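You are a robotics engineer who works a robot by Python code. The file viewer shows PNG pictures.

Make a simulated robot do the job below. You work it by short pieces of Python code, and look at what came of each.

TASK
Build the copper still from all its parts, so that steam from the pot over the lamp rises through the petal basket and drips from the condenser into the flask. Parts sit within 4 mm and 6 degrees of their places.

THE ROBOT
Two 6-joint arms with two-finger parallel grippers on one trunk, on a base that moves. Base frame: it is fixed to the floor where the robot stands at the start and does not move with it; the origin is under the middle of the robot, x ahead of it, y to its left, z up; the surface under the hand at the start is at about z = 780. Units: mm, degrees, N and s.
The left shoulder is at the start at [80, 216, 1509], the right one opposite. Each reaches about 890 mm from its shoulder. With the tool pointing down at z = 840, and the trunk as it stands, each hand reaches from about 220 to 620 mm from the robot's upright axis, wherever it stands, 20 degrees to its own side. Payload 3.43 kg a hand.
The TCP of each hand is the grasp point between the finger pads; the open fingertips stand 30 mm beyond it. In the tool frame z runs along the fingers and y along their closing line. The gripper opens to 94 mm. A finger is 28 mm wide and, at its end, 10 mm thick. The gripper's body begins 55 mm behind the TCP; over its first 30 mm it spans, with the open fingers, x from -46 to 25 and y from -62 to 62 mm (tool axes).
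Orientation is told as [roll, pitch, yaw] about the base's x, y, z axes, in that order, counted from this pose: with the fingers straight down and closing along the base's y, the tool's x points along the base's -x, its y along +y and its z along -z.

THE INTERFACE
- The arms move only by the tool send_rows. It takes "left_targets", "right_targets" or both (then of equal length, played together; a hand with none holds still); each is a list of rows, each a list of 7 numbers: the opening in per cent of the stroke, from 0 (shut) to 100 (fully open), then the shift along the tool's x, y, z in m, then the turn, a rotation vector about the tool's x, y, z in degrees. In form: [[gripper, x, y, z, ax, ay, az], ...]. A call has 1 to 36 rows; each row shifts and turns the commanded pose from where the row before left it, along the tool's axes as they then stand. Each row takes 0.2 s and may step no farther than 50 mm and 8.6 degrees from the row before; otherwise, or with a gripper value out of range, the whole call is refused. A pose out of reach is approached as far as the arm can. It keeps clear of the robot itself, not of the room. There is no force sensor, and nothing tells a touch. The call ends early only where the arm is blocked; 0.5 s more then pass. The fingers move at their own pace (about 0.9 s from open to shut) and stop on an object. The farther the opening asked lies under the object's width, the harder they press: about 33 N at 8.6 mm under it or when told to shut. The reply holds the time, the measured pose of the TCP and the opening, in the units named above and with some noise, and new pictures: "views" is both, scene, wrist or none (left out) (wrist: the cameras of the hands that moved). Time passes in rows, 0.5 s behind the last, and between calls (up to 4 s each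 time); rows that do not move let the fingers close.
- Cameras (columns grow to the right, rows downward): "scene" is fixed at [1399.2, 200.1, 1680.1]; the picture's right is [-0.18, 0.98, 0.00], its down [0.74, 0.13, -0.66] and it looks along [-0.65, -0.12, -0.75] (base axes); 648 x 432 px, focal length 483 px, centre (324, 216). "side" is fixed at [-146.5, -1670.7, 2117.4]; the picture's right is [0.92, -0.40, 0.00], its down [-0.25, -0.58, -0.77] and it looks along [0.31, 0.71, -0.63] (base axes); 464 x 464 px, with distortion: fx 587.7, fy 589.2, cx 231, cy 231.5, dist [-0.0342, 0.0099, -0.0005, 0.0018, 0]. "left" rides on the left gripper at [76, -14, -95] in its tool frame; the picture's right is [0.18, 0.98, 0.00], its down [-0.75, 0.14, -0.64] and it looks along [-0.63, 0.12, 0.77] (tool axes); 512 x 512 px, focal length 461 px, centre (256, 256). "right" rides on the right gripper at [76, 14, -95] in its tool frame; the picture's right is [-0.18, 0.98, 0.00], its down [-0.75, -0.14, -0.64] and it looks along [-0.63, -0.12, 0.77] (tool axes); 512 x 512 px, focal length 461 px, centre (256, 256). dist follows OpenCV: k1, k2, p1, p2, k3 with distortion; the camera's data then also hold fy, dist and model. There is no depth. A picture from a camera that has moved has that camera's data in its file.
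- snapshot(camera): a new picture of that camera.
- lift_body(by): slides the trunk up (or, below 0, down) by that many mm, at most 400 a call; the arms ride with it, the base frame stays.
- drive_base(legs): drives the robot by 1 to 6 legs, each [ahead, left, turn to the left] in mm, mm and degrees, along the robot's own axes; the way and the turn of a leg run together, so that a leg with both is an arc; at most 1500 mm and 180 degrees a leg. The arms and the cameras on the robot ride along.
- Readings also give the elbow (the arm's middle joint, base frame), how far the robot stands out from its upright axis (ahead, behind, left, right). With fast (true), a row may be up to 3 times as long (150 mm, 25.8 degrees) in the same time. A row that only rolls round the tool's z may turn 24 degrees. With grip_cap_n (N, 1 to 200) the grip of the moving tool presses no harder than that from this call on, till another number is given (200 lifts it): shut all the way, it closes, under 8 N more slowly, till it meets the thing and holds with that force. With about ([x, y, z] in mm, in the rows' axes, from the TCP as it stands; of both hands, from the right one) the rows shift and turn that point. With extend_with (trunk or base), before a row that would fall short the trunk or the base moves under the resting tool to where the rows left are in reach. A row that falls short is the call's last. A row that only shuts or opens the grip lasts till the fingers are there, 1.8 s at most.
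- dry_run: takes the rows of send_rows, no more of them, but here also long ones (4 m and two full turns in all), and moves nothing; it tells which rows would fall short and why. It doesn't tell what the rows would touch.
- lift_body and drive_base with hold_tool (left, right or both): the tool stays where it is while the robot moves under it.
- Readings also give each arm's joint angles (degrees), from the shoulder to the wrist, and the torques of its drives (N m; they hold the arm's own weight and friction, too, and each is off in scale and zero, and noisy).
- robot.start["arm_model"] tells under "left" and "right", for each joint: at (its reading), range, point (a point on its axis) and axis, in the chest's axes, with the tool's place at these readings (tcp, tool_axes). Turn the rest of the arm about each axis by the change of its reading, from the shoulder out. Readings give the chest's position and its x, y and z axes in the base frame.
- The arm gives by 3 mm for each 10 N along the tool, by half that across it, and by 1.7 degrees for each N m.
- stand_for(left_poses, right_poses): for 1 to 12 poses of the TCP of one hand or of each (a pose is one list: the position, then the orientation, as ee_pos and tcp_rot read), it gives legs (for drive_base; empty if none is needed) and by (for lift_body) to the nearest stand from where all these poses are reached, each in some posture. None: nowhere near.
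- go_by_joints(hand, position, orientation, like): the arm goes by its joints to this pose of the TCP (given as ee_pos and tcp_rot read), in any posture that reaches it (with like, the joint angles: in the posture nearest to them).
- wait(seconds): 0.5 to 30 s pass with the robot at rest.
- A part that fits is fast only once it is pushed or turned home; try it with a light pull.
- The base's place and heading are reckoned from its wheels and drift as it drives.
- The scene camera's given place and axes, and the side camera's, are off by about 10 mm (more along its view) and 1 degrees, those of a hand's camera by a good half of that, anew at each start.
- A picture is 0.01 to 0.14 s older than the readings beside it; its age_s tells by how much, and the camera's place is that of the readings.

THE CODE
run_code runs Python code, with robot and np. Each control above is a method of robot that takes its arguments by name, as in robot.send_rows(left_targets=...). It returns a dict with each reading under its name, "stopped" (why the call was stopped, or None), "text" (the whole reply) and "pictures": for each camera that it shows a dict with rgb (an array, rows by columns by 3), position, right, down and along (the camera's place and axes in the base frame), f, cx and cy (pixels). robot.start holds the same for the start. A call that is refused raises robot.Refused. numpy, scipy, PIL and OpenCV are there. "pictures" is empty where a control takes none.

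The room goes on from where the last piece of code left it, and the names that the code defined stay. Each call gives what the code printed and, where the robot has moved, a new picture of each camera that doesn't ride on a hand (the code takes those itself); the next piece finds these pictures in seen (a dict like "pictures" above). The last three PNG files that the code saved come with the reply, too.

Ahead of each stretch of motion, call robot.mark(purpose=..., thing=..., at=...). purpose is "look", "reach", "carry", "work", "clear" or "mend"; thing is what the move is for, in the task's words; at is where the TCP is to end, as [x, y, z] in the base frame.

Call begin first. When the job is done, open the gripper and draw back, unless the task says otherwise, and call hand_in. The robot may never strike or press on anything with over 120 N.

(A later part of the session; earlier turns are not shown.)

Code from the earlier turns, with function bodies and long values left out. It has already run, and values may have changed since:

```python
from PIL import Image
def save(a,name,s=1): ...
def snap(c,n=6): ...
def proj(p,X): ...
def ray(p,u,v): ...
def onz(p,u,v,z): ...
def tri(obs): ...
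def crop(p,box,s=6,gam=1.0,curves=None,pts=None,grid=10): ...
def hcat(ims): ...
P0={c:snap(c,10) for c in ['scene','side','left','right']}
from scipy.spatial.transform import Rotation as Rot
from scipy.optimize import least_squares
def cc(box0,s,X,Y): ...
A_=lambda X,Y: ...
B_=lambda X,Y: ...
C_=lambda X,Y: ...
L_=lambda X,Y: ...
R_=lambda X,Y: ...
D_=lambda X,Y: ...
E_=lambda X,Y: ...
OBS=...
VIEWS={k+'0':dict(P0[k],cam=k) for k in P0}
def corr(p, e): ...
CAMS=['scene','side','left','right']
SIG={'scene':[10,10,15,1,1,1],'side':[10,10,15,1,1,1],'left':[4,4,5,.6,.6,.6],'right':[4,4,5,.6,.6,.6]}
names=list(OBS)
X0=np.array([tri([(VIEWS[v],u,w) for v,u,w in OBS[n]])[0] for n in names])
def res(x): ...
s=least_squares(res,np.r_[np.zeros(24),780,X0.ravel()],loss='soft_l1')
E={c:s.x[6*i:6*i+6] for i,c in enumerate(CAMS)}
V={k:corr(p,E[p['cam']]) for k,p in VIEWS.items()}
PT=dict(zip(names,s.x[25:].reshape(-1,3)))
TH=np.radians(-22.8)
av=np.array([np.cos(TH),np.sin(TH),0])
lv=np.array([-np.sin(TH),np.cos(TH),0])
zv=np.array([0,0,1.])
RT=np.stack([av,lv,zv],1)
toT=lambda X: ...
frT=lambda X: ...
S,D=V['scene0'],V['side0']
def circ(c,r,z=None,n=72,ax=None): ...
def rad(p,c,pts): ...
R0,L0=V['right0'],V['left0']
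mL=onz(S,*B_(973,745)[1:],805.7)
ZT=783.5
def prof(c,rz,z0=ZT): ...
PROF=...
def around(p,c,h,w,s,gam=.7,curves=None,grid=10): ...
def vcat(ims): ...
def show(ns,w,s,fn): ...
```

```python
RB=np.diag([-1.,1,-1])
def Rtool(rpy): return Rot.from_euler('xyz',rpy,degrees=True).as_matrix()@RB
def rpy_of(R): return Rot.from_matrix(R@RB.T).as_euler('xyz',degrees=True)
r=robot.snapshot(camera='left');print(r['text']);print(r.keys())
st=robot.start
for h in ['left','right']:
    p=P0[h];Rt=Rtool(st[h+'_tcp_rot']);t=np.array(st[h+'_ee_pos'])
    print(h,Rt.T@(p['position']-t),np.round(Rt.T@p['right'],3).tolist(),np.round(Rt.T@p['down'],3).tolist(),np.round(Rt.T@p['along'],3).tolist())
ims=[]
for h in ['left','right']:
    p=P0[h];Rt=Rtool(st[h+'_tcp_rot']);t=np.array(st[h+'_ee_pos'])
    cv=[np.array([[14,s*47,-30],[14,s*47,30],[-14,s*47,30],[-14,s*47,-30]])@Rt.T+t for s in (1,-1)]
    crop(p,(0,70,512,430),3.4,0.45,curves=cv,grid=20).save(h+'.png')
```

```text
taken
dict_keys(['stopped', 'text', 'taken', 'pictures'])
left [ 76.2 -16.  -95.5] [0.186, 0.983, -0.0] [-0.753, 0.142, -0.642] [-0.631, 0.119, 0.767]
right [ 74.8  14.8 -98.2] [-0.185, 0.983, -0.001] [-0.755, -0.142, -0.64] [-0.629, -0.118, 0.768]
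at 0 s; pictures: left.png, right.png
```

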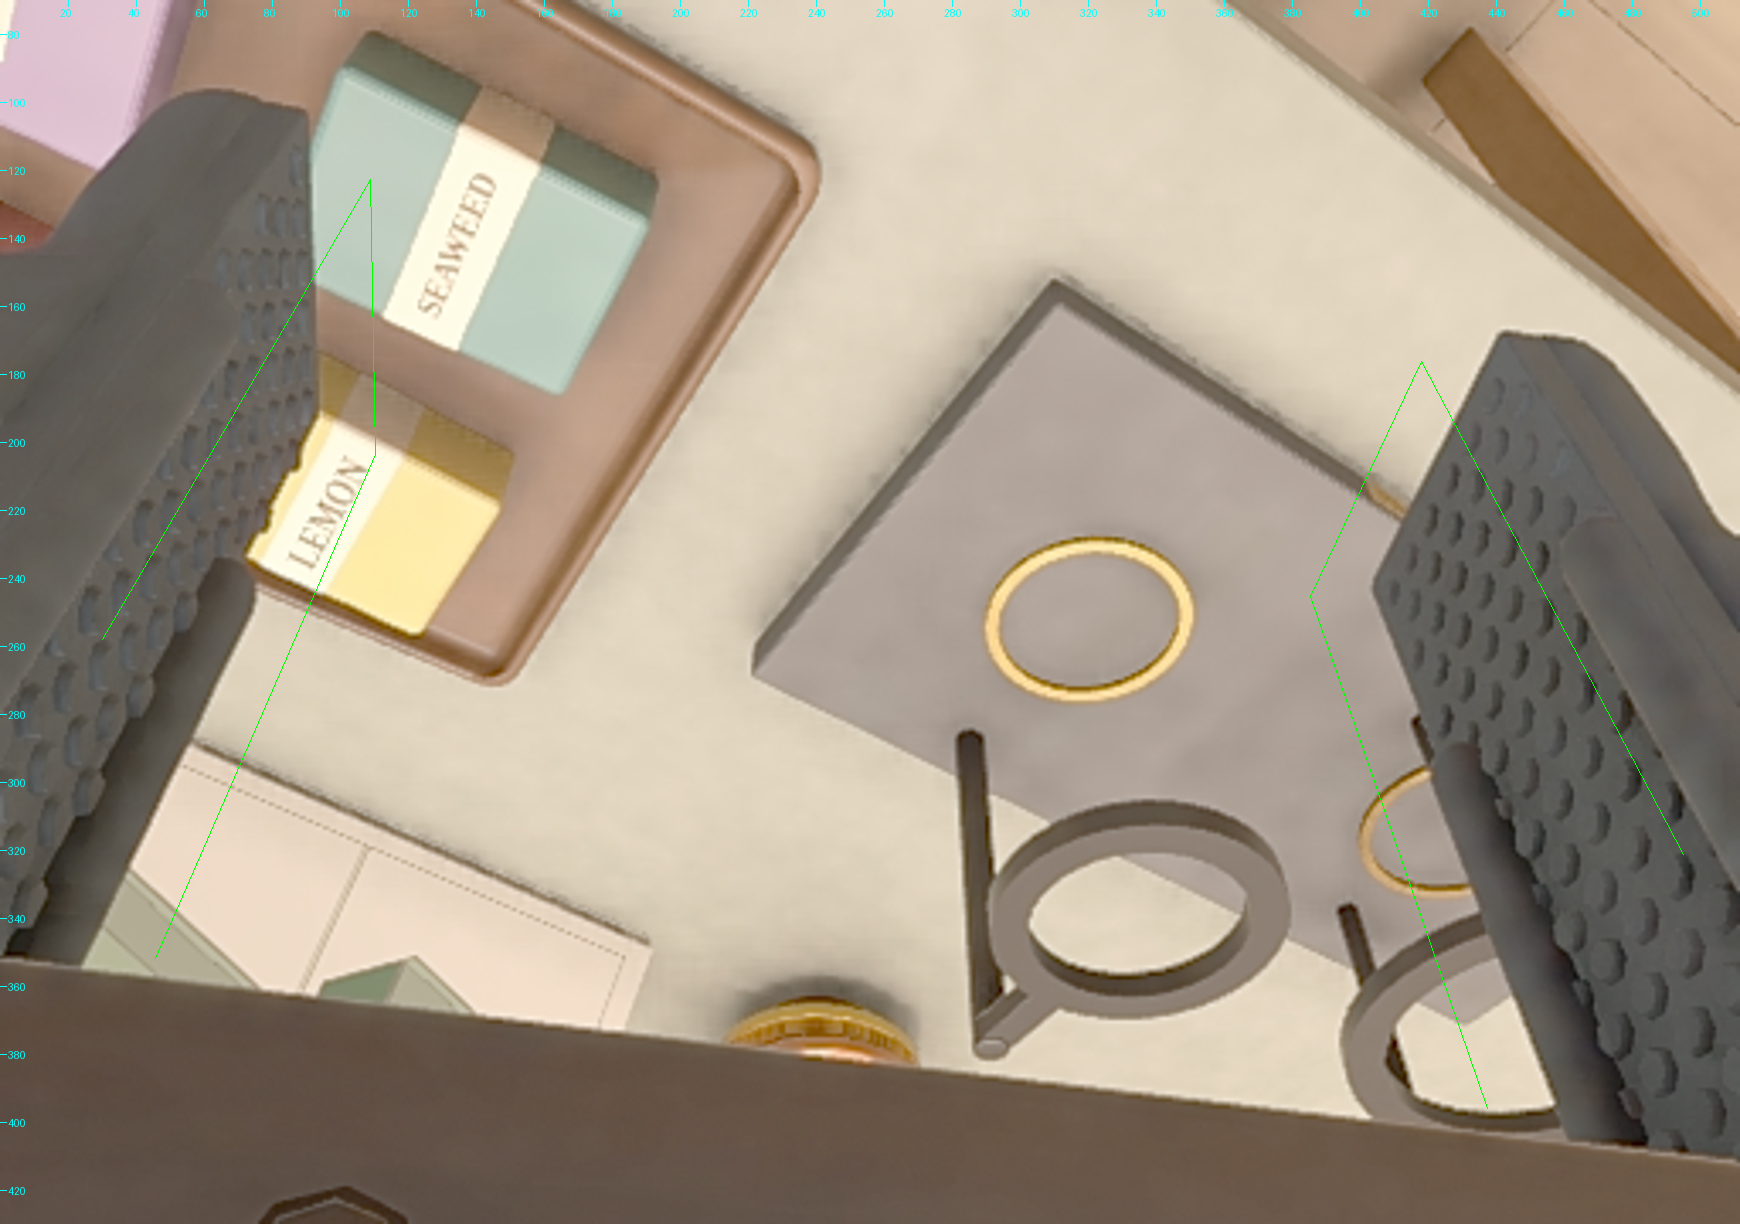

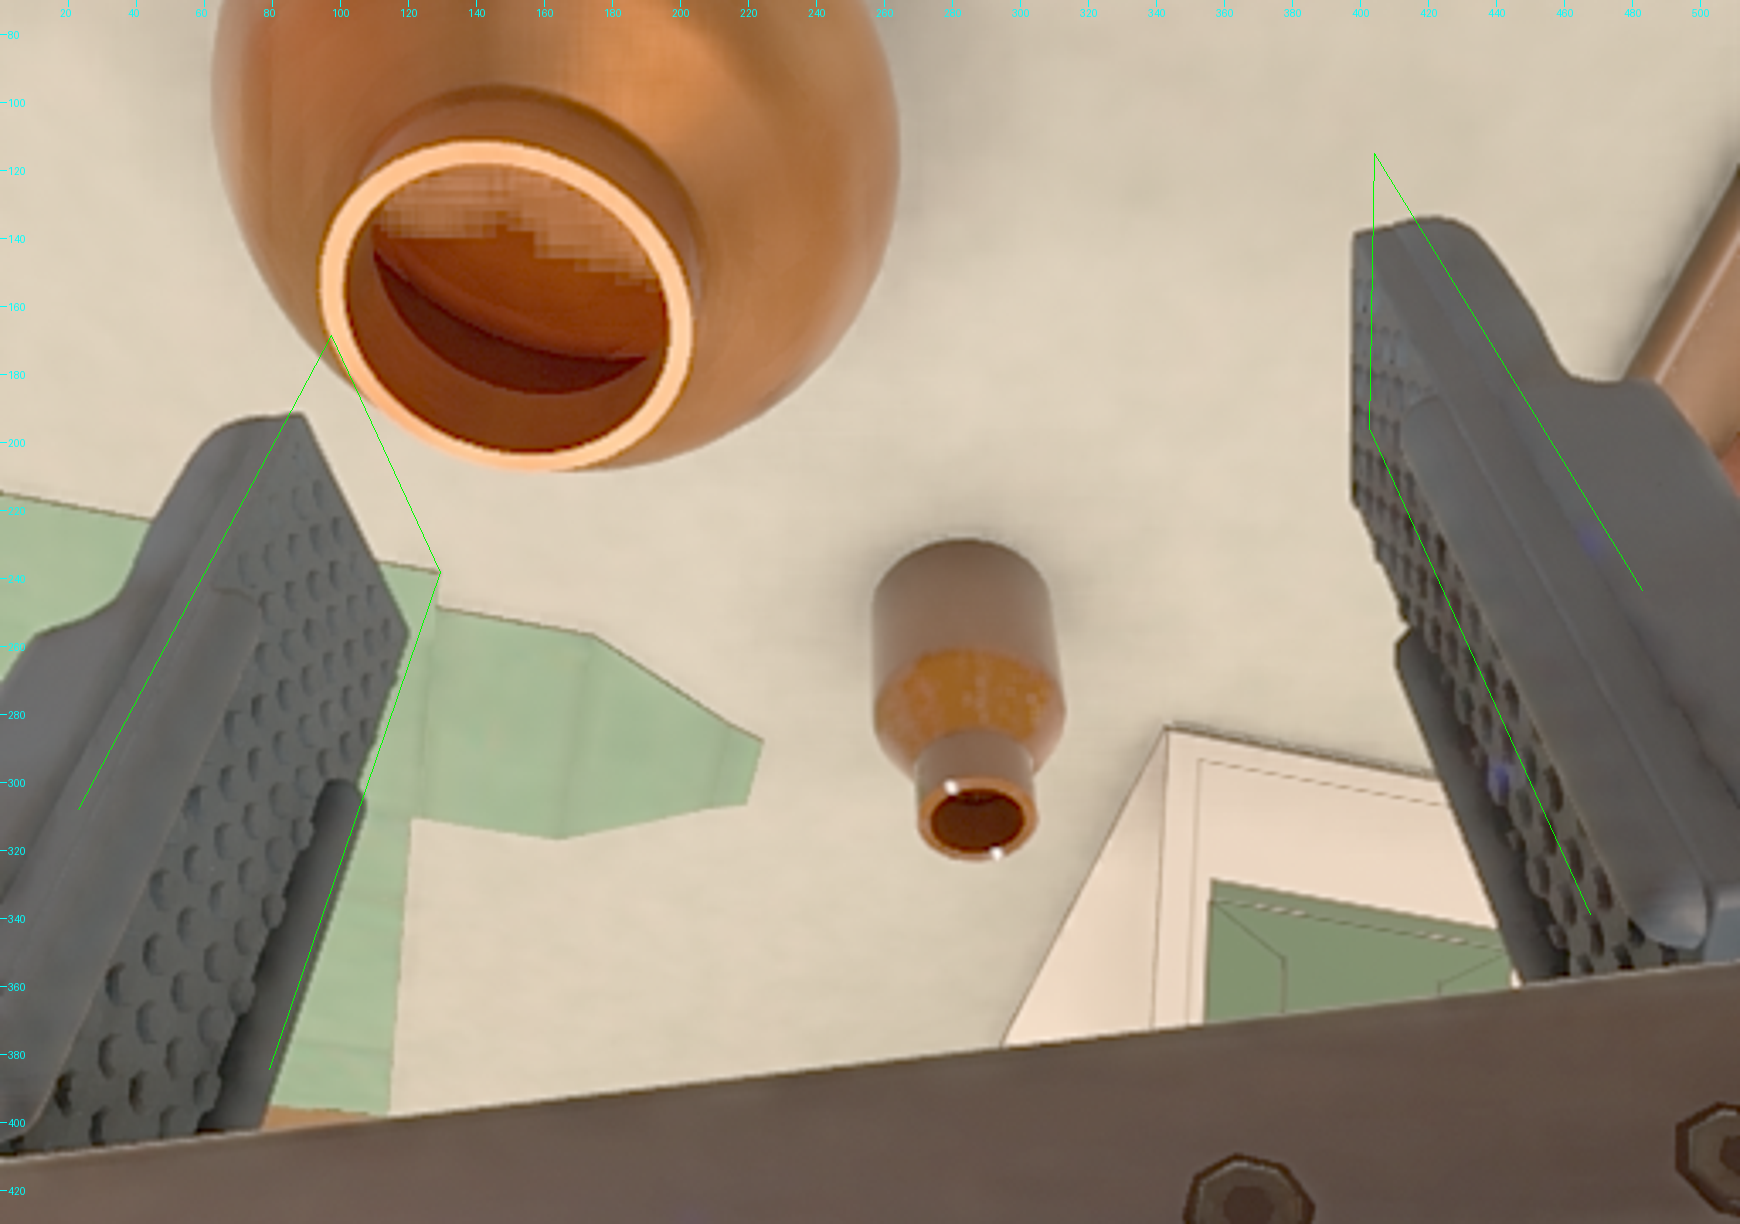

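```python
def tipcurves(h,st,op=None):
    Rt=Rtool(st[h+'_tcp_rot']);t=np.array(st[h+'_ee_pos']);o=st[h+'_opening']/2
    return [np.array([[14,s*o,-30],[14,s*o,30],[-14,s*o,30],[-14,s*o,-30],[-14,s*o,30],[-14,s*(o+10),30],[14,s*(o+10),30],[14,s*o,30]])@Rt.T+t for s in (1,-1)]
cv=tipcurves('left',st)+tipcurves('right',st)
vcat([hcat([crop(S,(200,80,270,130),10,.5),crop(S,(390,80,460,130),10,.5)]),hcat([crop(S,(200,80,270,130),10,.5,curves=cv),crop(S,(390,80,460,130),10,.5,curves=cv)])]).save('a.png')
vcat([hcat([crop(D,(215,150,265,200),10,.5),crop(D,(170,75,220,125),10,.5)]),hcat([crop(D,(215,150,265,200),10,.5,curves=cv),crop(D,(170,75,220,125),10,.5,curves=cv)])]).save('b.png')
vcat([hcat([crop(P0['left'],(40,85,120,255),5,.45),crop(P0['left'],(395,150,475,320),5,.45),crop(P0['right'],(55,175,135,345),5,.45),crop(P0['right'],(385,120,465,290),5,.45)])]).save('c.png')
```

```text
at 0 s; pictures: a.png, b.png, c.png
```

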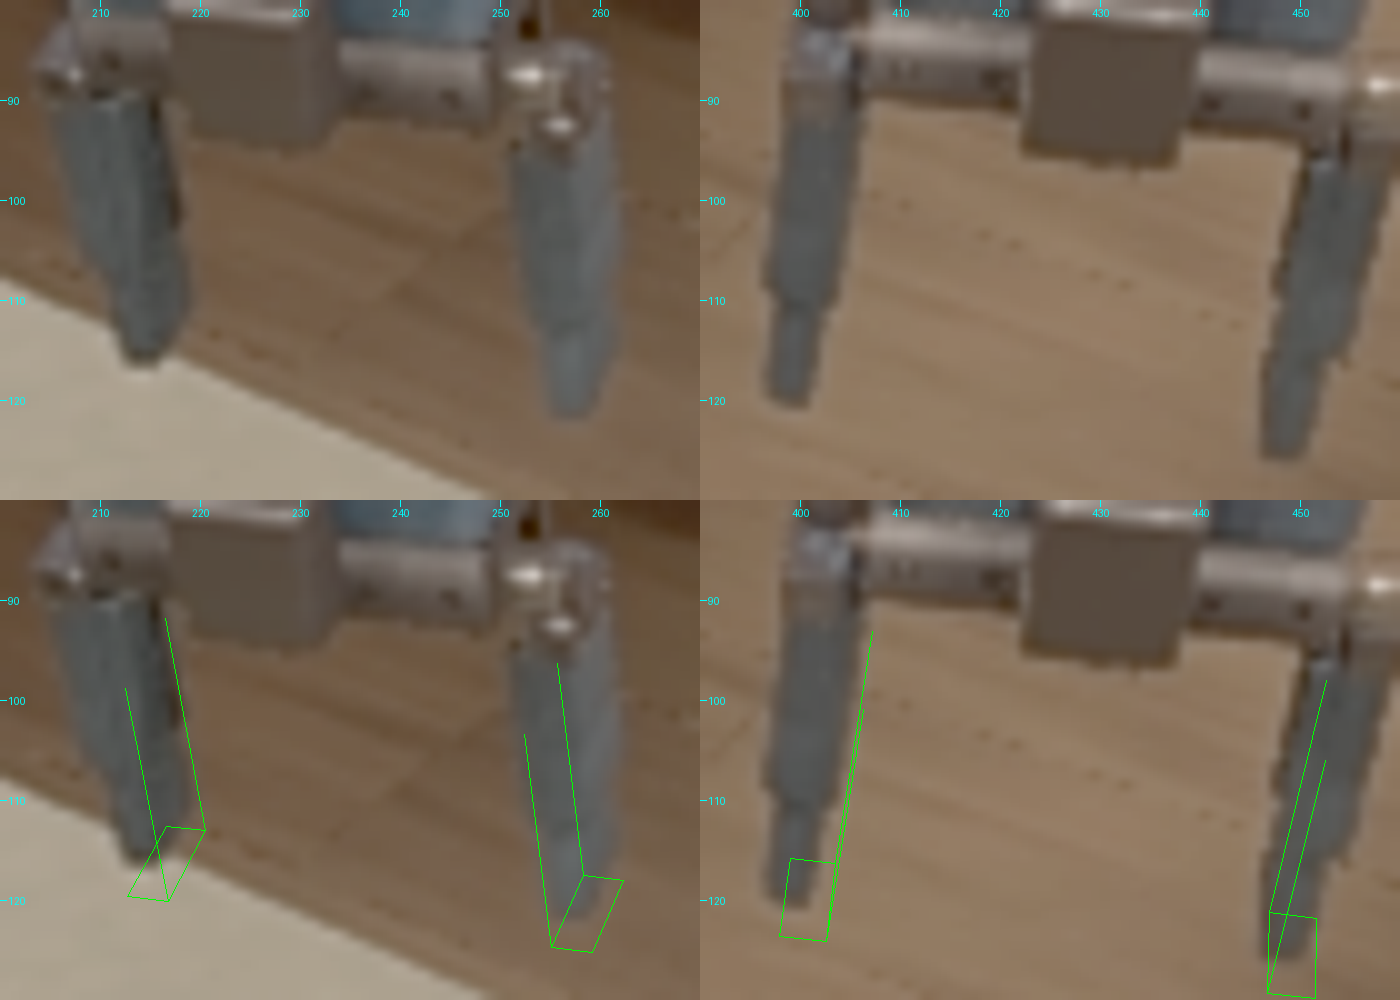

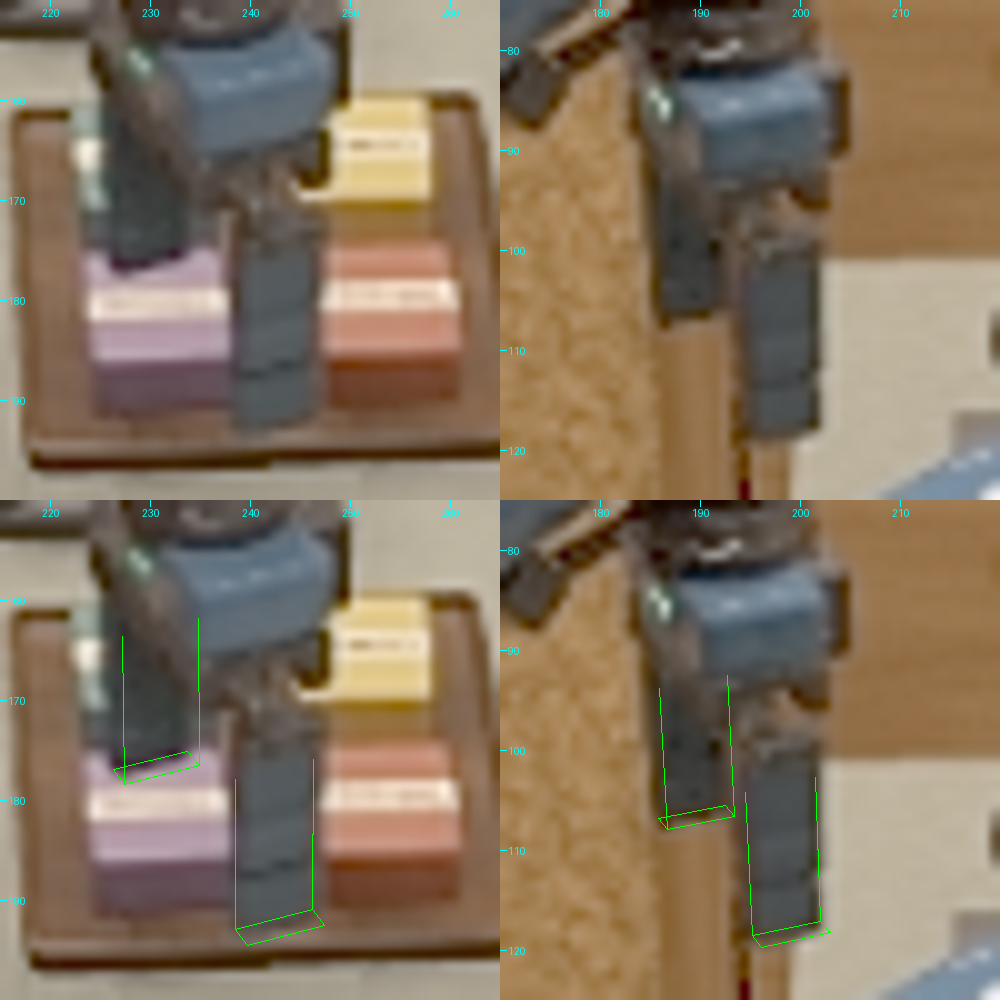

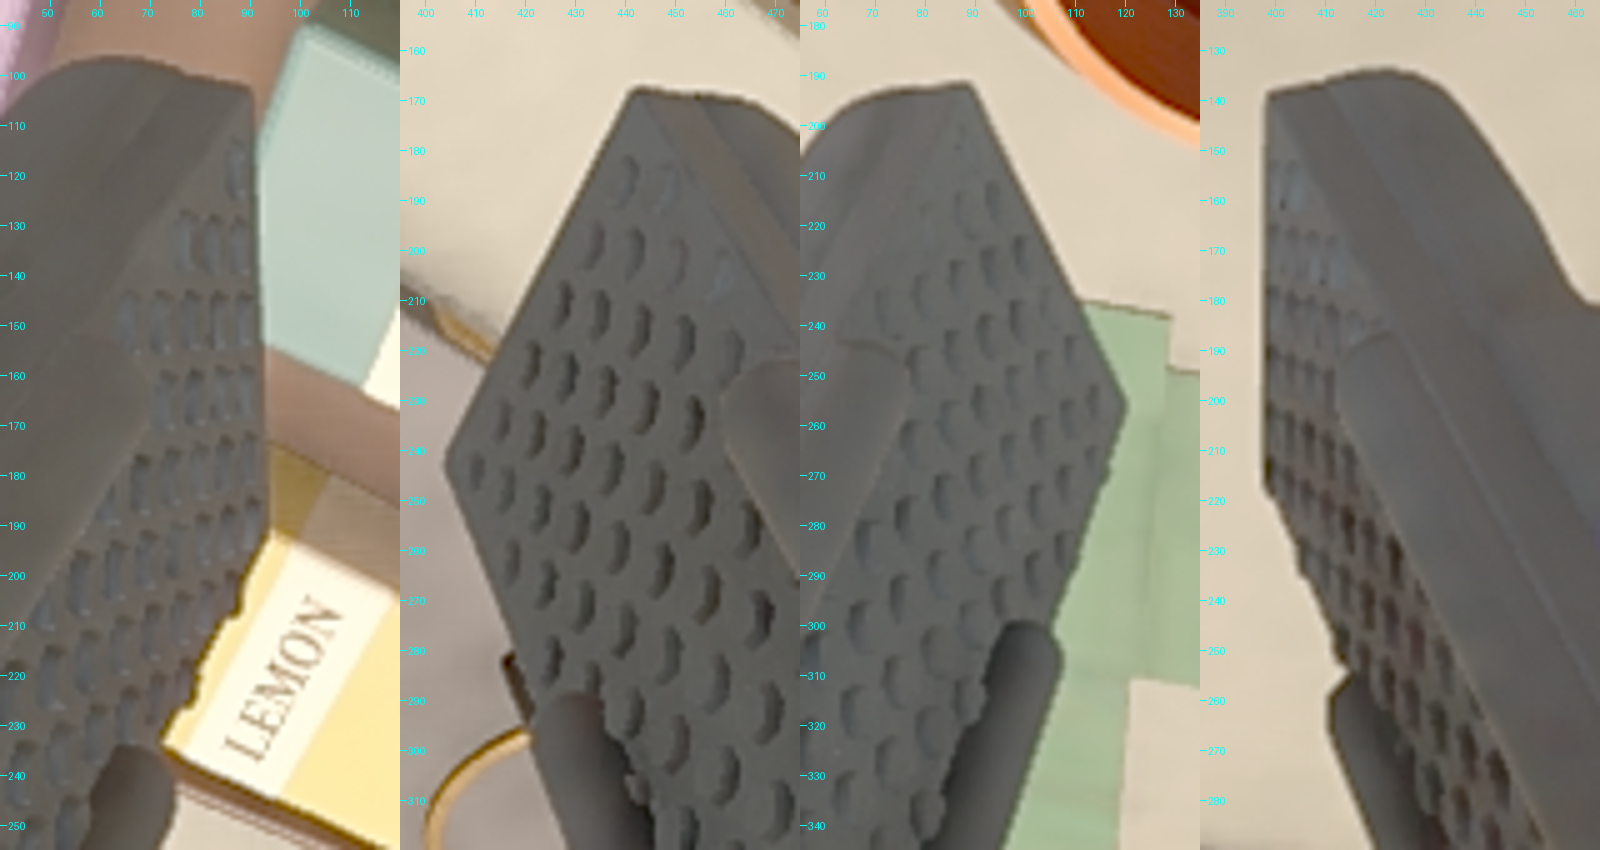

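```python
for c in ['left','right']:
    a=np.array([np.r_[q['position'],q['along']*1000] for q in [robot.snapshot(camera=c)['pictures'][c] for _ in range(5)]]);print(a)
from scipy.ndimage import map_coordinates, gaussian_filter
def Mof(p):
    M=np.stack([p['right'],p['down'],p['along']],1);U,_,Vt=np.linalg.svd(M);return U@Vt
# views: dict(cam, stand, given pose, Rt, t (tool pose by reading), op)
for h in ['left','right']:
    VIEWS[h+'0'].update(Rt=Rtool(st[h+'_tcp_rot']),t=np.array(st[h+'_ee_pos'],float),op=st[h+'_opening'],stand=0)
# tool-fixed observations: (view, hand, Rt, t, function of shape params -> tool point, u, v, sigma)
TOBS=[]
def tip_obs(view,corners):
    p=VIEWS[view]
    for (sx,sy),(u,v) in corners.items(): TOBS.append((view,p['Rt'],p['t'],('corner',sx,sy,p['op']),u,v,0.7))
tip_obs('left0',{(1,-1):(90.4,102.6),(-1,-1):(94.2,190.6),(1,1):(441.4,167.4),(-1,1):(404,243)})
tip_obs('right0',{(1,-1):(89.2,191.6),(-1,-1):(120.6,256),(1,1):(398.2,138.4),(-1,1):(397.6,217)})
for view,h,pt,u,v in [('scene0','right',(-13,-52,30),214.2,116.7),('scene0','right',(-13,52,30),257.1,122.0),('scene0','left',(-13,-52,30),398.9,120.7),('scene0','left',(-13,52,30),448.3,126.0),
  ('side0','right',(0,-54,30),242.7,192.8),('side0','right',(0,48,30),229.9,176.5),('side0','left',(0,-54,30),198.4,118.7),('side0','left',(0,48,30),189,107)]:
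    TOBS.append((view,VIEWS[h+'0']['Rt'],VIEWS[h+'0']['t'],('pt',np.array(pt,float)),u,v,0.7))
SIG={'scene':[10,10,20,1,1,1],'side':[10,10,20,1,1,1],'left':[6,6,12,.7,.7,.7],'right':[6,6,12,.7,.7,.7]}
def tpt(d,sh):
    if d[0]=='pt': return d[1]
    return np.array([d[1]*sh[0],d[2]*(d[3]/2+sh[1]),sh[2]])
def res(x):
    E={c:x[6*i:6*i+6] for i,c in enumerate(CAMS)}
    V={k:corr(p,E[p['cam']]) for k,p in VIEWS.items()}
    sh=x[25:28];X=x[28:].reshape(-1,3);r=[]
    for n,Xn in zip(names,X):
        for v,u,w in OBS[n]: r+=list((proj(V[v],Xn)[0]-[u,w])/0.5)
        if n.startswith('net'): r.append((Xn[2]-x[24]-0.5)/0.5)
    for v,Rt,t,d,u,w,sg in TOBS: r+=list((proj(V[v],Rt@tpt(d,sh)+t)[0]-[u,w])/sg)
    for c in CAMS: r+=list(E[c]/SIG[c])
    r.append((x[24]-780)/5); r+=list((sh-[13.5,0.5,30])/[1,1.5,1])
    I=names.index
    for a,b in [('pl1','pl2'),('pl1','pl3'),('pl1','pl4'),('sw1','le2'),('sw1','red1'),('sw1','pur1')]: r.append((X[I(a),2]-X[I(b),2])/0.7)
    return np.array(r)
s=least_squares(res,np.r_[np.zeros(24),780,13.5,.5,30,X0.ravel()],loss='soft_l1')
E={c:s.x[6*i:6*i+6] for i,c in enumerate(CAMS)}
V={k:corr(p,E[p['cam']]) for k,p in VIEWS.items()}
print(E,s.x[24:28]);sh=s.x[25:28]
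C=np.linalg.inv(s.jac.T@s.jac);print(np.sqrt(np.diag(C))[:34])
PT=dict(zip(names,s.x[28:].reshape(-1,3)))
for n in names: print(n,PT[n],toT(PT[n]),[np.round(proj(V[v],PT[n])[0]-[u,w],1) for v,u,w in OBS[n]])
for v,Rt,t,d,u,w,sg in TOBS: print(v,proj(V[v],Rt@tpt(d,sh)+t)[0]-[u,w])
```

```text
[[ 459.   250.2 1162.   630.7  119.4 -766.8]
 [ 459.   250.2 1162.   630.7  119.4 -766.8]
 [ 459.   250.2 1162.   630.7  119.4 -766.8]
 [ 459.   250.2 1162.   630.7  119.4 -766.8]
 [ 459.   250.2 1162.   630.7  119.4 -766.8]]
[[ 447.9 -152.5 1104.3  630.3 -117.7 -767.4]
 [ 447.9 -152.5 1104.3  630.3 -117.7 -767.4]
 [ 447.9 -152.5 1104.3  630.3 -117.7 -767.4]
 [ 447.9 -152.5 1104.3  630.3 -117.7 -767.4]
 [ 447.9 -152.5 1104.3  630.3 -117.7 -767.4]]
{'scene': array([ -0.3,   0.6, -12.2,  -0.3,   0.2,  -0. ]), 'side': array([ 3.5,  5.5, -0.1,  0.2, -0.1,  0.5]), 'left': array([ 0. ,  1.3, 15.6,  0.2, -0.2, -0.5]), 'right': array([ 2.6, -6. ,  0.6,  0.2, -0.1, -0.1])} [778.8  13.4   0.3  29.7]
[4.7 6.2 3.5 0.3 0.2 0.2 7.7 7.1 9.8 0.2 0.2 0.3 0.6 1.1 1.6 0.3 0.2 0.1 0.9 1.2 1.9 0.3 0.3 0.2 1.8 0.2 0.6 1.  1.  0.8 1.5 2.4 2.5 2.5]
pot [ 549.9 -227.8  876.8] [595.2   3.1 876.8] [array([ 0., -0.]), array([-0.3,  0.2]), array([0. , 0.1])]
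col [ 298.  -468.2  860.5] [ 456.1 -316.2  860.5] [array([ 0.1, -0.1]), array([0.2, 0.1])]
dome [ 416.7 -503.   886.3] [ 579.  -302.2  886.3] [array([ 0., -0.]), array([0., 0.])]
knob [ 464.9 -355.6  859. ] [ 566.4 -147.6  859. ] [array([ 0.1, -0.1]), array([0.2, 0.1])]
basket [ 464.1 -356.   817.6] [ 565.8 -148.3  817.6] [array([ 0., -0.]), array([0.1, 0. ])]
flask [ 701.9 -173.3  855.4] [714.2 112.2 855.4] [array([0. , 0.1]), array([-0.2, -0.1]), array([-0.,  0.])]
lamp [460.2 -21.1 833.2] [432.4 158.9 833.2] [array([-0.2,  0.2]), array([-0.4, -0.3])]
bandL [ 358.9 -724.3  789.5] [ 611.6 -528.6  789.5] [array([-0.2,  0.2]), array([-0.2, -0.1])]
bandM [ 198.8 -789.1  793.7] [ 489.  -650.4  793.7] [array([ 0.9, -0.5]), array([0.9, 0.2])]
bandS [ 229.7 -846.1  790.3] [ 539.6 -691.   790.3] [array([-0.3,  0.2]), array([-0.3, -0.1])]
net1 [ 665.7 -304.4  779.2] [731.7 -22.6 779.2] [array([ 0.1, -0.2]), array([-0.2, -0. ]), array([-0. ,  0.1])]
net2 [ 592.9 -465.   779.3] [ 726.8 -198.9  779.3] [array([0., 0.]), array([0., 0.])]
net3 [ 739.6 -235.8  779.2] [773.2  69.2 779.2] [array([ 0.1, -0.1]), array([-0. ,  0.1])]
net4 [ 763.  -245.9  779.4] [798.7  69.  779.4] [array([-0.9,  0. ]), array([ 0.2, -0.2])]
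net5 [ 767.9 -304.5  779.4] [825.9  16.9 779.4] [array([0.1, 0.1]), array([-0.1, -0. ])]
net6 [ 751.1 -344.8  779.3] [826.  -26.8 779.3] [array([-0. ,  0.1]), array([-0., -0.])]
cond [976.6 327.  929. ] [773.6 679.9 929. ] [array([-0.,  0.]), array([-0.1, -0.1])]
pl1 [645.3 332.1 797.7] [466.2 556.2 797.7] [array([-0.2,  0.2]), array([ 0.1, -0. ])]
pl2 [781.8 273.6 797.7] [614.7 555.2 797.7] [array([ 0.2, -0. ]), array([-0.1, -0. ])]
pl3 [901.2 555.7 797.5] [615.4 861.5 797.5] [array([ 0.3, -0.2]), array([-0.2,  0.1])]
pl4 [764.4 616.2 797.7] [465.9 864.2 797.7] [array([-0. ,  0.1]), array([-0.1,  0.1])]
mF [739.4 366.  800.6] [539.8 623.9 800.6] [array([-0.5,  0. ]), array([0.2, 0. ])]
ringS [739.3 366.5 912. ] [539.5 624.3 912. ] [array([ 0.1, -0. ]), array([-0., -0.])]
post [792.6 344.  913. ] [597.3 624.2 913. ] [array([-0.1,  0. ]), array([0.1, 0. ])]
ringB [801.4 509.1 883.3] [541.5 779.9 883.3] [array([ 0.1, -0.1]), array([0.2, 0.2])]
sw1 [637.  229.3 810.6] [498.4 458.2 810.6] [array([-0.4, -0.1]), array([0.1, 0. ])]
sw2 [688.1 212.1 810. ] [552.1 462.1 810. ] [array([0.2, 0.1]), array([-0.1, -0. ])]
sw3 [613.5 160.4 810.9] [503.4 385.6 810.9] [array([0.2, 0.1]), array([-0.1, -0. ])]
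le1 [724.6 198.7 811. ] [591. 464. 811.] [array([-0.7, -0.1]), array([0.2, 0. ])]
le2 [774.5 178.  810.7] [645.  464.2 810.7] [array([0.1, 0.2]), array([-0.1, -0.1]), array([-0. , -0.4])]
red1 [707.2   9.2 810.8] [648.3 282.5 810.8] [array([0.1, 0.1]), array([-0.1,  0.4])]
pur1 [625.5  41.1 810.4] [560.7 280.3 810.4] [array([ 0.1, -0.4]), array([ 0.7, -0.1])]
left0 [ 0.2 -0.1]
left0 [-0.2  1.1]
left0 [0.2 0. ]
left0 [-0.3 -0.7]
right0 [-0.2 -0.4]
right0 [0.1 0.3]
right0 [0.1 1. ]
right0 [-0.  -1.8]
scene0 [0.1 0.5]
scene0 [-0.5  0.1]
scene0 [ 0.7 -0.2]
scene0 [ 0. -0.]
side0 [-0.2 -0.3]
side0 [0.4 0.3]
side0 [ 0.  -0.5]
side0 [ 0.1 -0.2]
at 0 s; pictures: none, as the robot has not moved
```

```python
AM=robot.start['arm_model']
JI=[0,1,3,4,5,6]
def fk(h,q,full=False):
    m=AM[h];R=np.eye(3);t=np.zeros(3);pts=[]
    for j in JI:
        ax=np.array(m['axis'][j],float);ax/=np.linalg.norm(ax);pt=np.array(m['point'][j],float)
        pts.append(R@pt+t)
        Rj=Rot.from_rotvec(ax*np.radians(q[j]-m['at'][j])).as_matrix()
        t=R@(pt-Rj@pt)+t;R=R@Rj
    out=(R@np.array(m['tcp'])+t,R@np.array(m['tool_axes']).T)
    return out+(pts,) if full else out
def ik(h,pos,R,q0):
    lo=np.array([AM[h]['range'][j][0] for j in JI]);hi=np.array([AM[h]['range'][j][1] for j in JI])
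    def f(x):
        q=np.zeros(7);q[JI]=x;p,Rr=fk(h,q)
        return np.r_[p-pos,200*Rot.from_matrix(Rr@R.T).as_rotvec()]
    s=least_squares(f,np.clip(np.array(q0,float)[JI],lo+.01,hi-.01),bounds=(lo,hi))
    q=np.zeros(7);q[JI]=s.x;return q,np.linalg.norm(s.fun)
def RTab(yaw=0,tilt=0,roll=0):
    # tool orientation in the base frame: yaw from the table normal, tilt from straight down towards ahead, roll about tool z
    return Rot.from_euler('z',np.degrees(TH)+yaw,degrees=True).as_matrix()@Rot.from_euler('y',-tilt,degrees=True).as_matrix()@RB@Rot.from_euler('z',roll,degrees=True).as_matrix()
def test(h,stand,posT,R,q0=None,name=''):
    a,l,hd,dz=stand
    Rc=Rot.from_euler('z',np.degrees(TH)+hd,degrees=True).as_matrix();c=frT([a,l,1507.7+dz])
    q,e=ik(h,Rc.T@(frT(posT)-c),Rc.T@R,AM[h]['at'] if q0 is None else q0)
    el=toT(Rc@fk(h,q,True)[2][2]+c)
    print(f'{name:10s}',h,q,'err %.1f'%e,'elbow',el);return q
s0=(0,0,22.8,0)
test('left',s0,[432,159,848],RTab(0),name='lamp');test('right',s0,[595,3,895],RTab(22.8),name='pot')
test('left',s0,[432,159,930],RTab(0),name='lamp');test('right',s0,[595,3,1020],RTab(22.8),name='pot')
for s1 in [(30,640,0,0),(30,640,0,-100),(30,620,0,-250)]:
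    print(s1)
    test('left',s1,[541,780,866],RTab(0),name='lamp');test('left',s1,[541,780,980],RTab(0),name='lamp up')
    test('right',s1,[541,780,990],RTab(25),name='pot');test('right',s1,[541,780,1030],RTab(25),name='pot up')
    test('right',s1,[714,112,812],RTab(-20,58),name='flask');test('right',s1,[540,624,832],RTab(15,58),name='flask pl')
    test('left',s1,[774,680,910],RTab(-10,45),name='cond');test('left',s1,[540,624,1060],RTab(-20,45),name='cond pl')
    test('left',s1,[774,680,925],RTab(-10,0),name='cond top')
```

```text
lamp       left [-31.9  19.    0.   54.7   0.  -73.8   9.1] err 0.0 elbow [ 141.2  205.4 1177.4]
pot        right [  1.5  20.4   0.   61.6   0.  -82.   -1.5] err 0.0 elbow [ 306.8 -109.5 1181.1]
lamp       left [-31.9  15.    0.   75.8   0.  -90.8   9.1] err 0.0 elbow [ 117.9  209.1 1167.5]
pot        right [   1.5   19.2    0.    86.    -0.  -105.1   -1.5] err 0.0 elbow [ 300.4 -112.  1177.7]
(30, 640, 0, 0)
lamp       left [ -9.9  15.7   0.   63.1   0.  -78.8   9.9] err 0.0 elbow [ 241.2  832.5 1169. ]
lamp up    left [  -9.9   13.2    0.    87.3    0.  -100.5    9.9] err 0.0 elbow [ 226.8  835.  1163.6]
pot        right [-39.5  35.8   0.   53.6   0.  -89.4  14.5] err 0.0 elbow [ 296.3  578.2 1235.5]
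pot up     right [-39.5  35.2   0.   61.7   0.  -97.   14.5] err 0.0 elbow [ 294.3  576.5 1233.3]
flask      right [ 28.9  36.3   0.   12.5 -52.1   6.7  46.6] err 89.6 elbow [ 323.4  306.3 1237.6]
flask pl   right [-30.5   4.    0.   52.  -94.5 -13.2 103. ] err 0.0 elbow [ 163.1  455.8 1148.9]
cond       left [-15.9  44.2   0.   12.5 -18.5 -11.9  22.3] err 22.8 elbow [ 378.   779.  1273.8]
cond pl    left [-31.8  -0.8   0.  108.3  -9.3 -63.4  12.6] err 0.0 elbow [ 136.7  838.8 1145. ]
cond top   left [-14.8  53.3   0.   12.5   0.  -52.6   4.8] err 77.5 elbow [ 411.8  775.7 1320.8]
(30, 640, 0, -100)
lamp       left [ -9.9  13.1   0.   84.9   0.  -98.    9.9] err 0.0 elbow [ 226.2  835.1 1063.4]
lamp up    left [  -9.9   15.6    0.   101.4    0.  -115.     9.9] err 8.8 elbow [ 240.7  832.6 1068.8]
pot        right [ -39.5   36.3    0.    70.6    0.  -106.9   14.5] err 0.0 elbow [ 298.2  579.8 1137.8]
pot up     right [ -39.5   38.     0.    75.     0.  -113.    14.5] err 0.0 elbow [ 304.2  584.8 1145.1]
flask      right [  29.6   40.6    0.    12.5  115.2   -8.2 -120.6] err 19.6 elbow [ 339.4  294.  1157.1]
flask pl   right [-30.5  -5.5   0.   83.4 -33.2 -24.4  39.2] err 0.0 elbow [ 111.3  425.3 1043.6]
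cond       left [-16.1  33.6   0.   50.2  -6.8 -39.1   9.6] err 0.0 elbow [ 331.8  791.5 1126.4]
cond pl    left [-31.8   4.7   0.  121.   -8.4 -81.4   9.6] err 0.0 elbow [ 166.1  820.6 1049.7]
cond top   left [-14.8  61.1   0.   12.5   0.  -65.6   4.8] err 42.2 elbow [ 433.8  769.9 1265.5]
(30, 620, 0, -250)
lamp       left [  -7.3   14.6    0.   107.3    0.  -115.     7.3] err 29.9 elbow [236.  819.3 916.6]
lamp up    left [  -7.3   15.5    0.   121.2    0.  -115.     7.3] err 90.5 elbow [241.  818.6 918.6]
pot        right [ -41.1   45.8    0.    76.6    0.  -115.    16.1] err 44.3 elbow [ 325.1  591.9 1031.9]
pot up     right [ -41.1   48.4    0.    77.5    0.  -115.    16.1] err 63.7 elbow [ 332.6  598.5 1045.2]
flask      right [ 27.8  23.7   0.   69.3  11.4 -35.8 -13.5] err 0.0 elbow [268.4 320.5 941. ]
flask pl   right [-33.7  -6.    0.  111.1 -20.6 -50.4  23.6] err 0.0 elbow [108.8 403.7 893.6]
cond       left [-14.   33.    0.   78.3  -3.1 -66.4   4.1] err 0.0 elbow [331.2 780.2 974.1]
cond pl    left [ -28.8   21.3    0.   133.3   -6.6 -109.9    4. ] err 0.0 elbow [255.4 755.3 933.8]
cond top   left [-13.2  73.5   0.   12.5   0.  -84.5   3.2] err 7.2 elbow [ 458.1  753.9 1190.3]
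at 0 s; pictures: none, as the robot has not moved
```

```python
from scipy.interpolate import PchipInterpolator, CubicSpline
from scipy.spatial.transform import Slerp
ST=dict(robot.start)
CMD={h:dict(p=np.array(ST[h+'_ee_pos'],float),R=Rtool(ST[h+'_tcp_rot']),g=100.) for h in ['left','right']}
def plan(h,wps,v=160,w=32,n=None,start=None):
    """wps: list of (pos,R or None,grip or None); smooth path, eased at both ends"""
    c=start or CMD[h];Ps=[c['p']];Rs=[c['R']];Gs=[c['g']]
    for p,R,g in wps:
        Ps.append(np.array(p,float));Rs.append(Rs[-1] if R is None else R);Gs.append(Gs[-1] if g is None else g)
    d=[max(np.linalg.norm(Ps[i+1]-Ps[i])/v,np.degrees(Rot.from_matrix(Rs[i].T@Rs[i+1]).magnitude())/w,1e-3) for i in range(len(wps))]
    s=np.r_[0,np.cumsum(d)];T=s[-1]
    fp=PchipInterpolator(s,np.array(Ps)@RT);fr=Slerp(s,Rot.from_matrix(np.array(Rs)))
    if n is None:n=int(np.ceil(T/0.2))+2
    k=np.arange(n)+.5;ramp=min(2.5,n/2);vel=np.minimum(1,np.minimum(k,n-k)/ramp);u=np.cumsum(vel)/vel.sum()*T
    u=np.minimum(u,T)
    return [(fp(x)@RT.T,fr(x).as_matrix(),float(np.interp(x,s,Gs))) for x in u]
def torows(h,poses,start=None):
    c=start or CMD[h];p,R=c['p'],c['R'];rows=[]
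    for p2,R2,g in poses:
        rows.append([float(g)]+[float(x) for x in R.T@(p2-p)/1000]+[float(x) for x in np.degrees(Rot.from_matrix(R.T@R2).as_rotvec())]);p,R=p2,R2
    return rows
def hold(h,n,g=None,after=None):
    c=after[-1] if after else (CMD[h]['p'],CMD[h]['R'],CMD[h]['g'])
    return [(c[0],c[1],c[2] if g is None else g)]*n
def endof(ps): return dict(p=ps[-1][0],R=ps[-1][1],g=ps[-1][2])
def report():
    for h in ['left','right']:
        p=np.array(ST[h+'_ee_pos']);R=Rtool(ST[h+'_tcp_rot'])
        print(h,'T',toT(p),'meas-cmd',toT(p-CMD[h]['p']),'rot',toT(np.degrees(Rot.from_matrix(R@CMD[h]['R'].T).as_rotvec())),'open',ST[h+'_opening'],'q',ST[h+'_joint angles'])
    print('t',ST['t'],'base',ST['robot x, y, heading'],'chest',ST['chest position'],'stopped',ST['stopped'])
def go(left=None,right=None,dry=False,**kw):
    global ST
    n=max(len(left or []),len(right or []));a={}
    for h,ps in [('left',left),('right',right)]:
        if ps: ps=ps+[ps[-1]]*(n-len(ps));a[h+'_targets']=torows(h,ps)
    if dry:
        print(n,'rows:',robot.dry_run(**a)['text']);return
    r=robot.send_rows(**a,**kw);ST=r
    for h,ps in [('left',left),('right',right)]:
        if ps: CMD[h]=endof(ps)
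    if r['stopped']: print('STOPPED',r['text'])
    report();return r
STAND=0
def view(name,c,n=4):
    p=snap(c,n);p['cam']=c;p['stand']=STAND
    if c in('left','right'): p.update(Rt=Rtool(ST[c+'_tcp_rot']),t=np.array(ST[c+'_ee_pos'],float),op=ST[c+'_opening'])
    p['hands']={h:(Rtool(ST[h+'_tcp_rot']),np.array(ST[h+'_ee_pos'],float),ST[h+'_opening']) for h in['left','right']}
    VIEWS[name]=p;V[name]=corr(p,E[c]);return V[name]
pl=plan('left',[([460.2,-21.1,915],RTab(10),50)])
pr=plan('right',[([550.5,-228,950],RTab(22.8),85)],n=len(pl))
go(pl,pr,dry=True)
robot.mark(purpose='reach',thing='lamp (left hand) and pot (right hand)',at=[460,-21,846])
go(pl,pr)
L1=view('left1','left');R1=view('right1','right');S1=view('scene1','scene');D1=view('side1','side')
for p in (L1,R1):
    q=VIEWS[p['cam']+'1'];print(q['Rt'].T@(q['position']-q['t']))
ZT=779.
def prof(c,rz,z0=None): return [circ(c,r,(ZT if z0 is None else z0)+h) for r,h in rz]
crop(L1,(60,0,460,400),4,.7,curves=prof(PT['lamp'],PROF['lamp']),grid=20).save('a.png')
crop(R1,(60,0,460,400),4,.7,curves=prof(PT['pot'],[(28.5,100),(25,100),(28.5,84)]),grid=20).save('b.png')
```

```text
13 rows: every row is in reach
left T [432.7 159.7 916.3] meas-cmd [0.3 0.8 1.3] rot [-0.1  0.1  0.2] open 51.8 q [-31.8, 15.3, 0.0, 72.9, 0.2, -88.2, 19.2]
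right T [595.7   4.7 951.8] meas-cmd [-0.1  1.6  1.8] rot [-0.1 -0.1 -0. ] open 80.0 q [1.3, 18.8, 0.0, 74.1, -0.1, -92.9, -1.3]
t 3.7 base [0.3, 1.4, 0.1] chest [-0.0, 0.2, 1507.7] stopped None
[ 77.  -16.2 -95.6]
[ 76.5  13.9 -95.3]
at 4 s; pictures: scene, side, a.png, b.png
```

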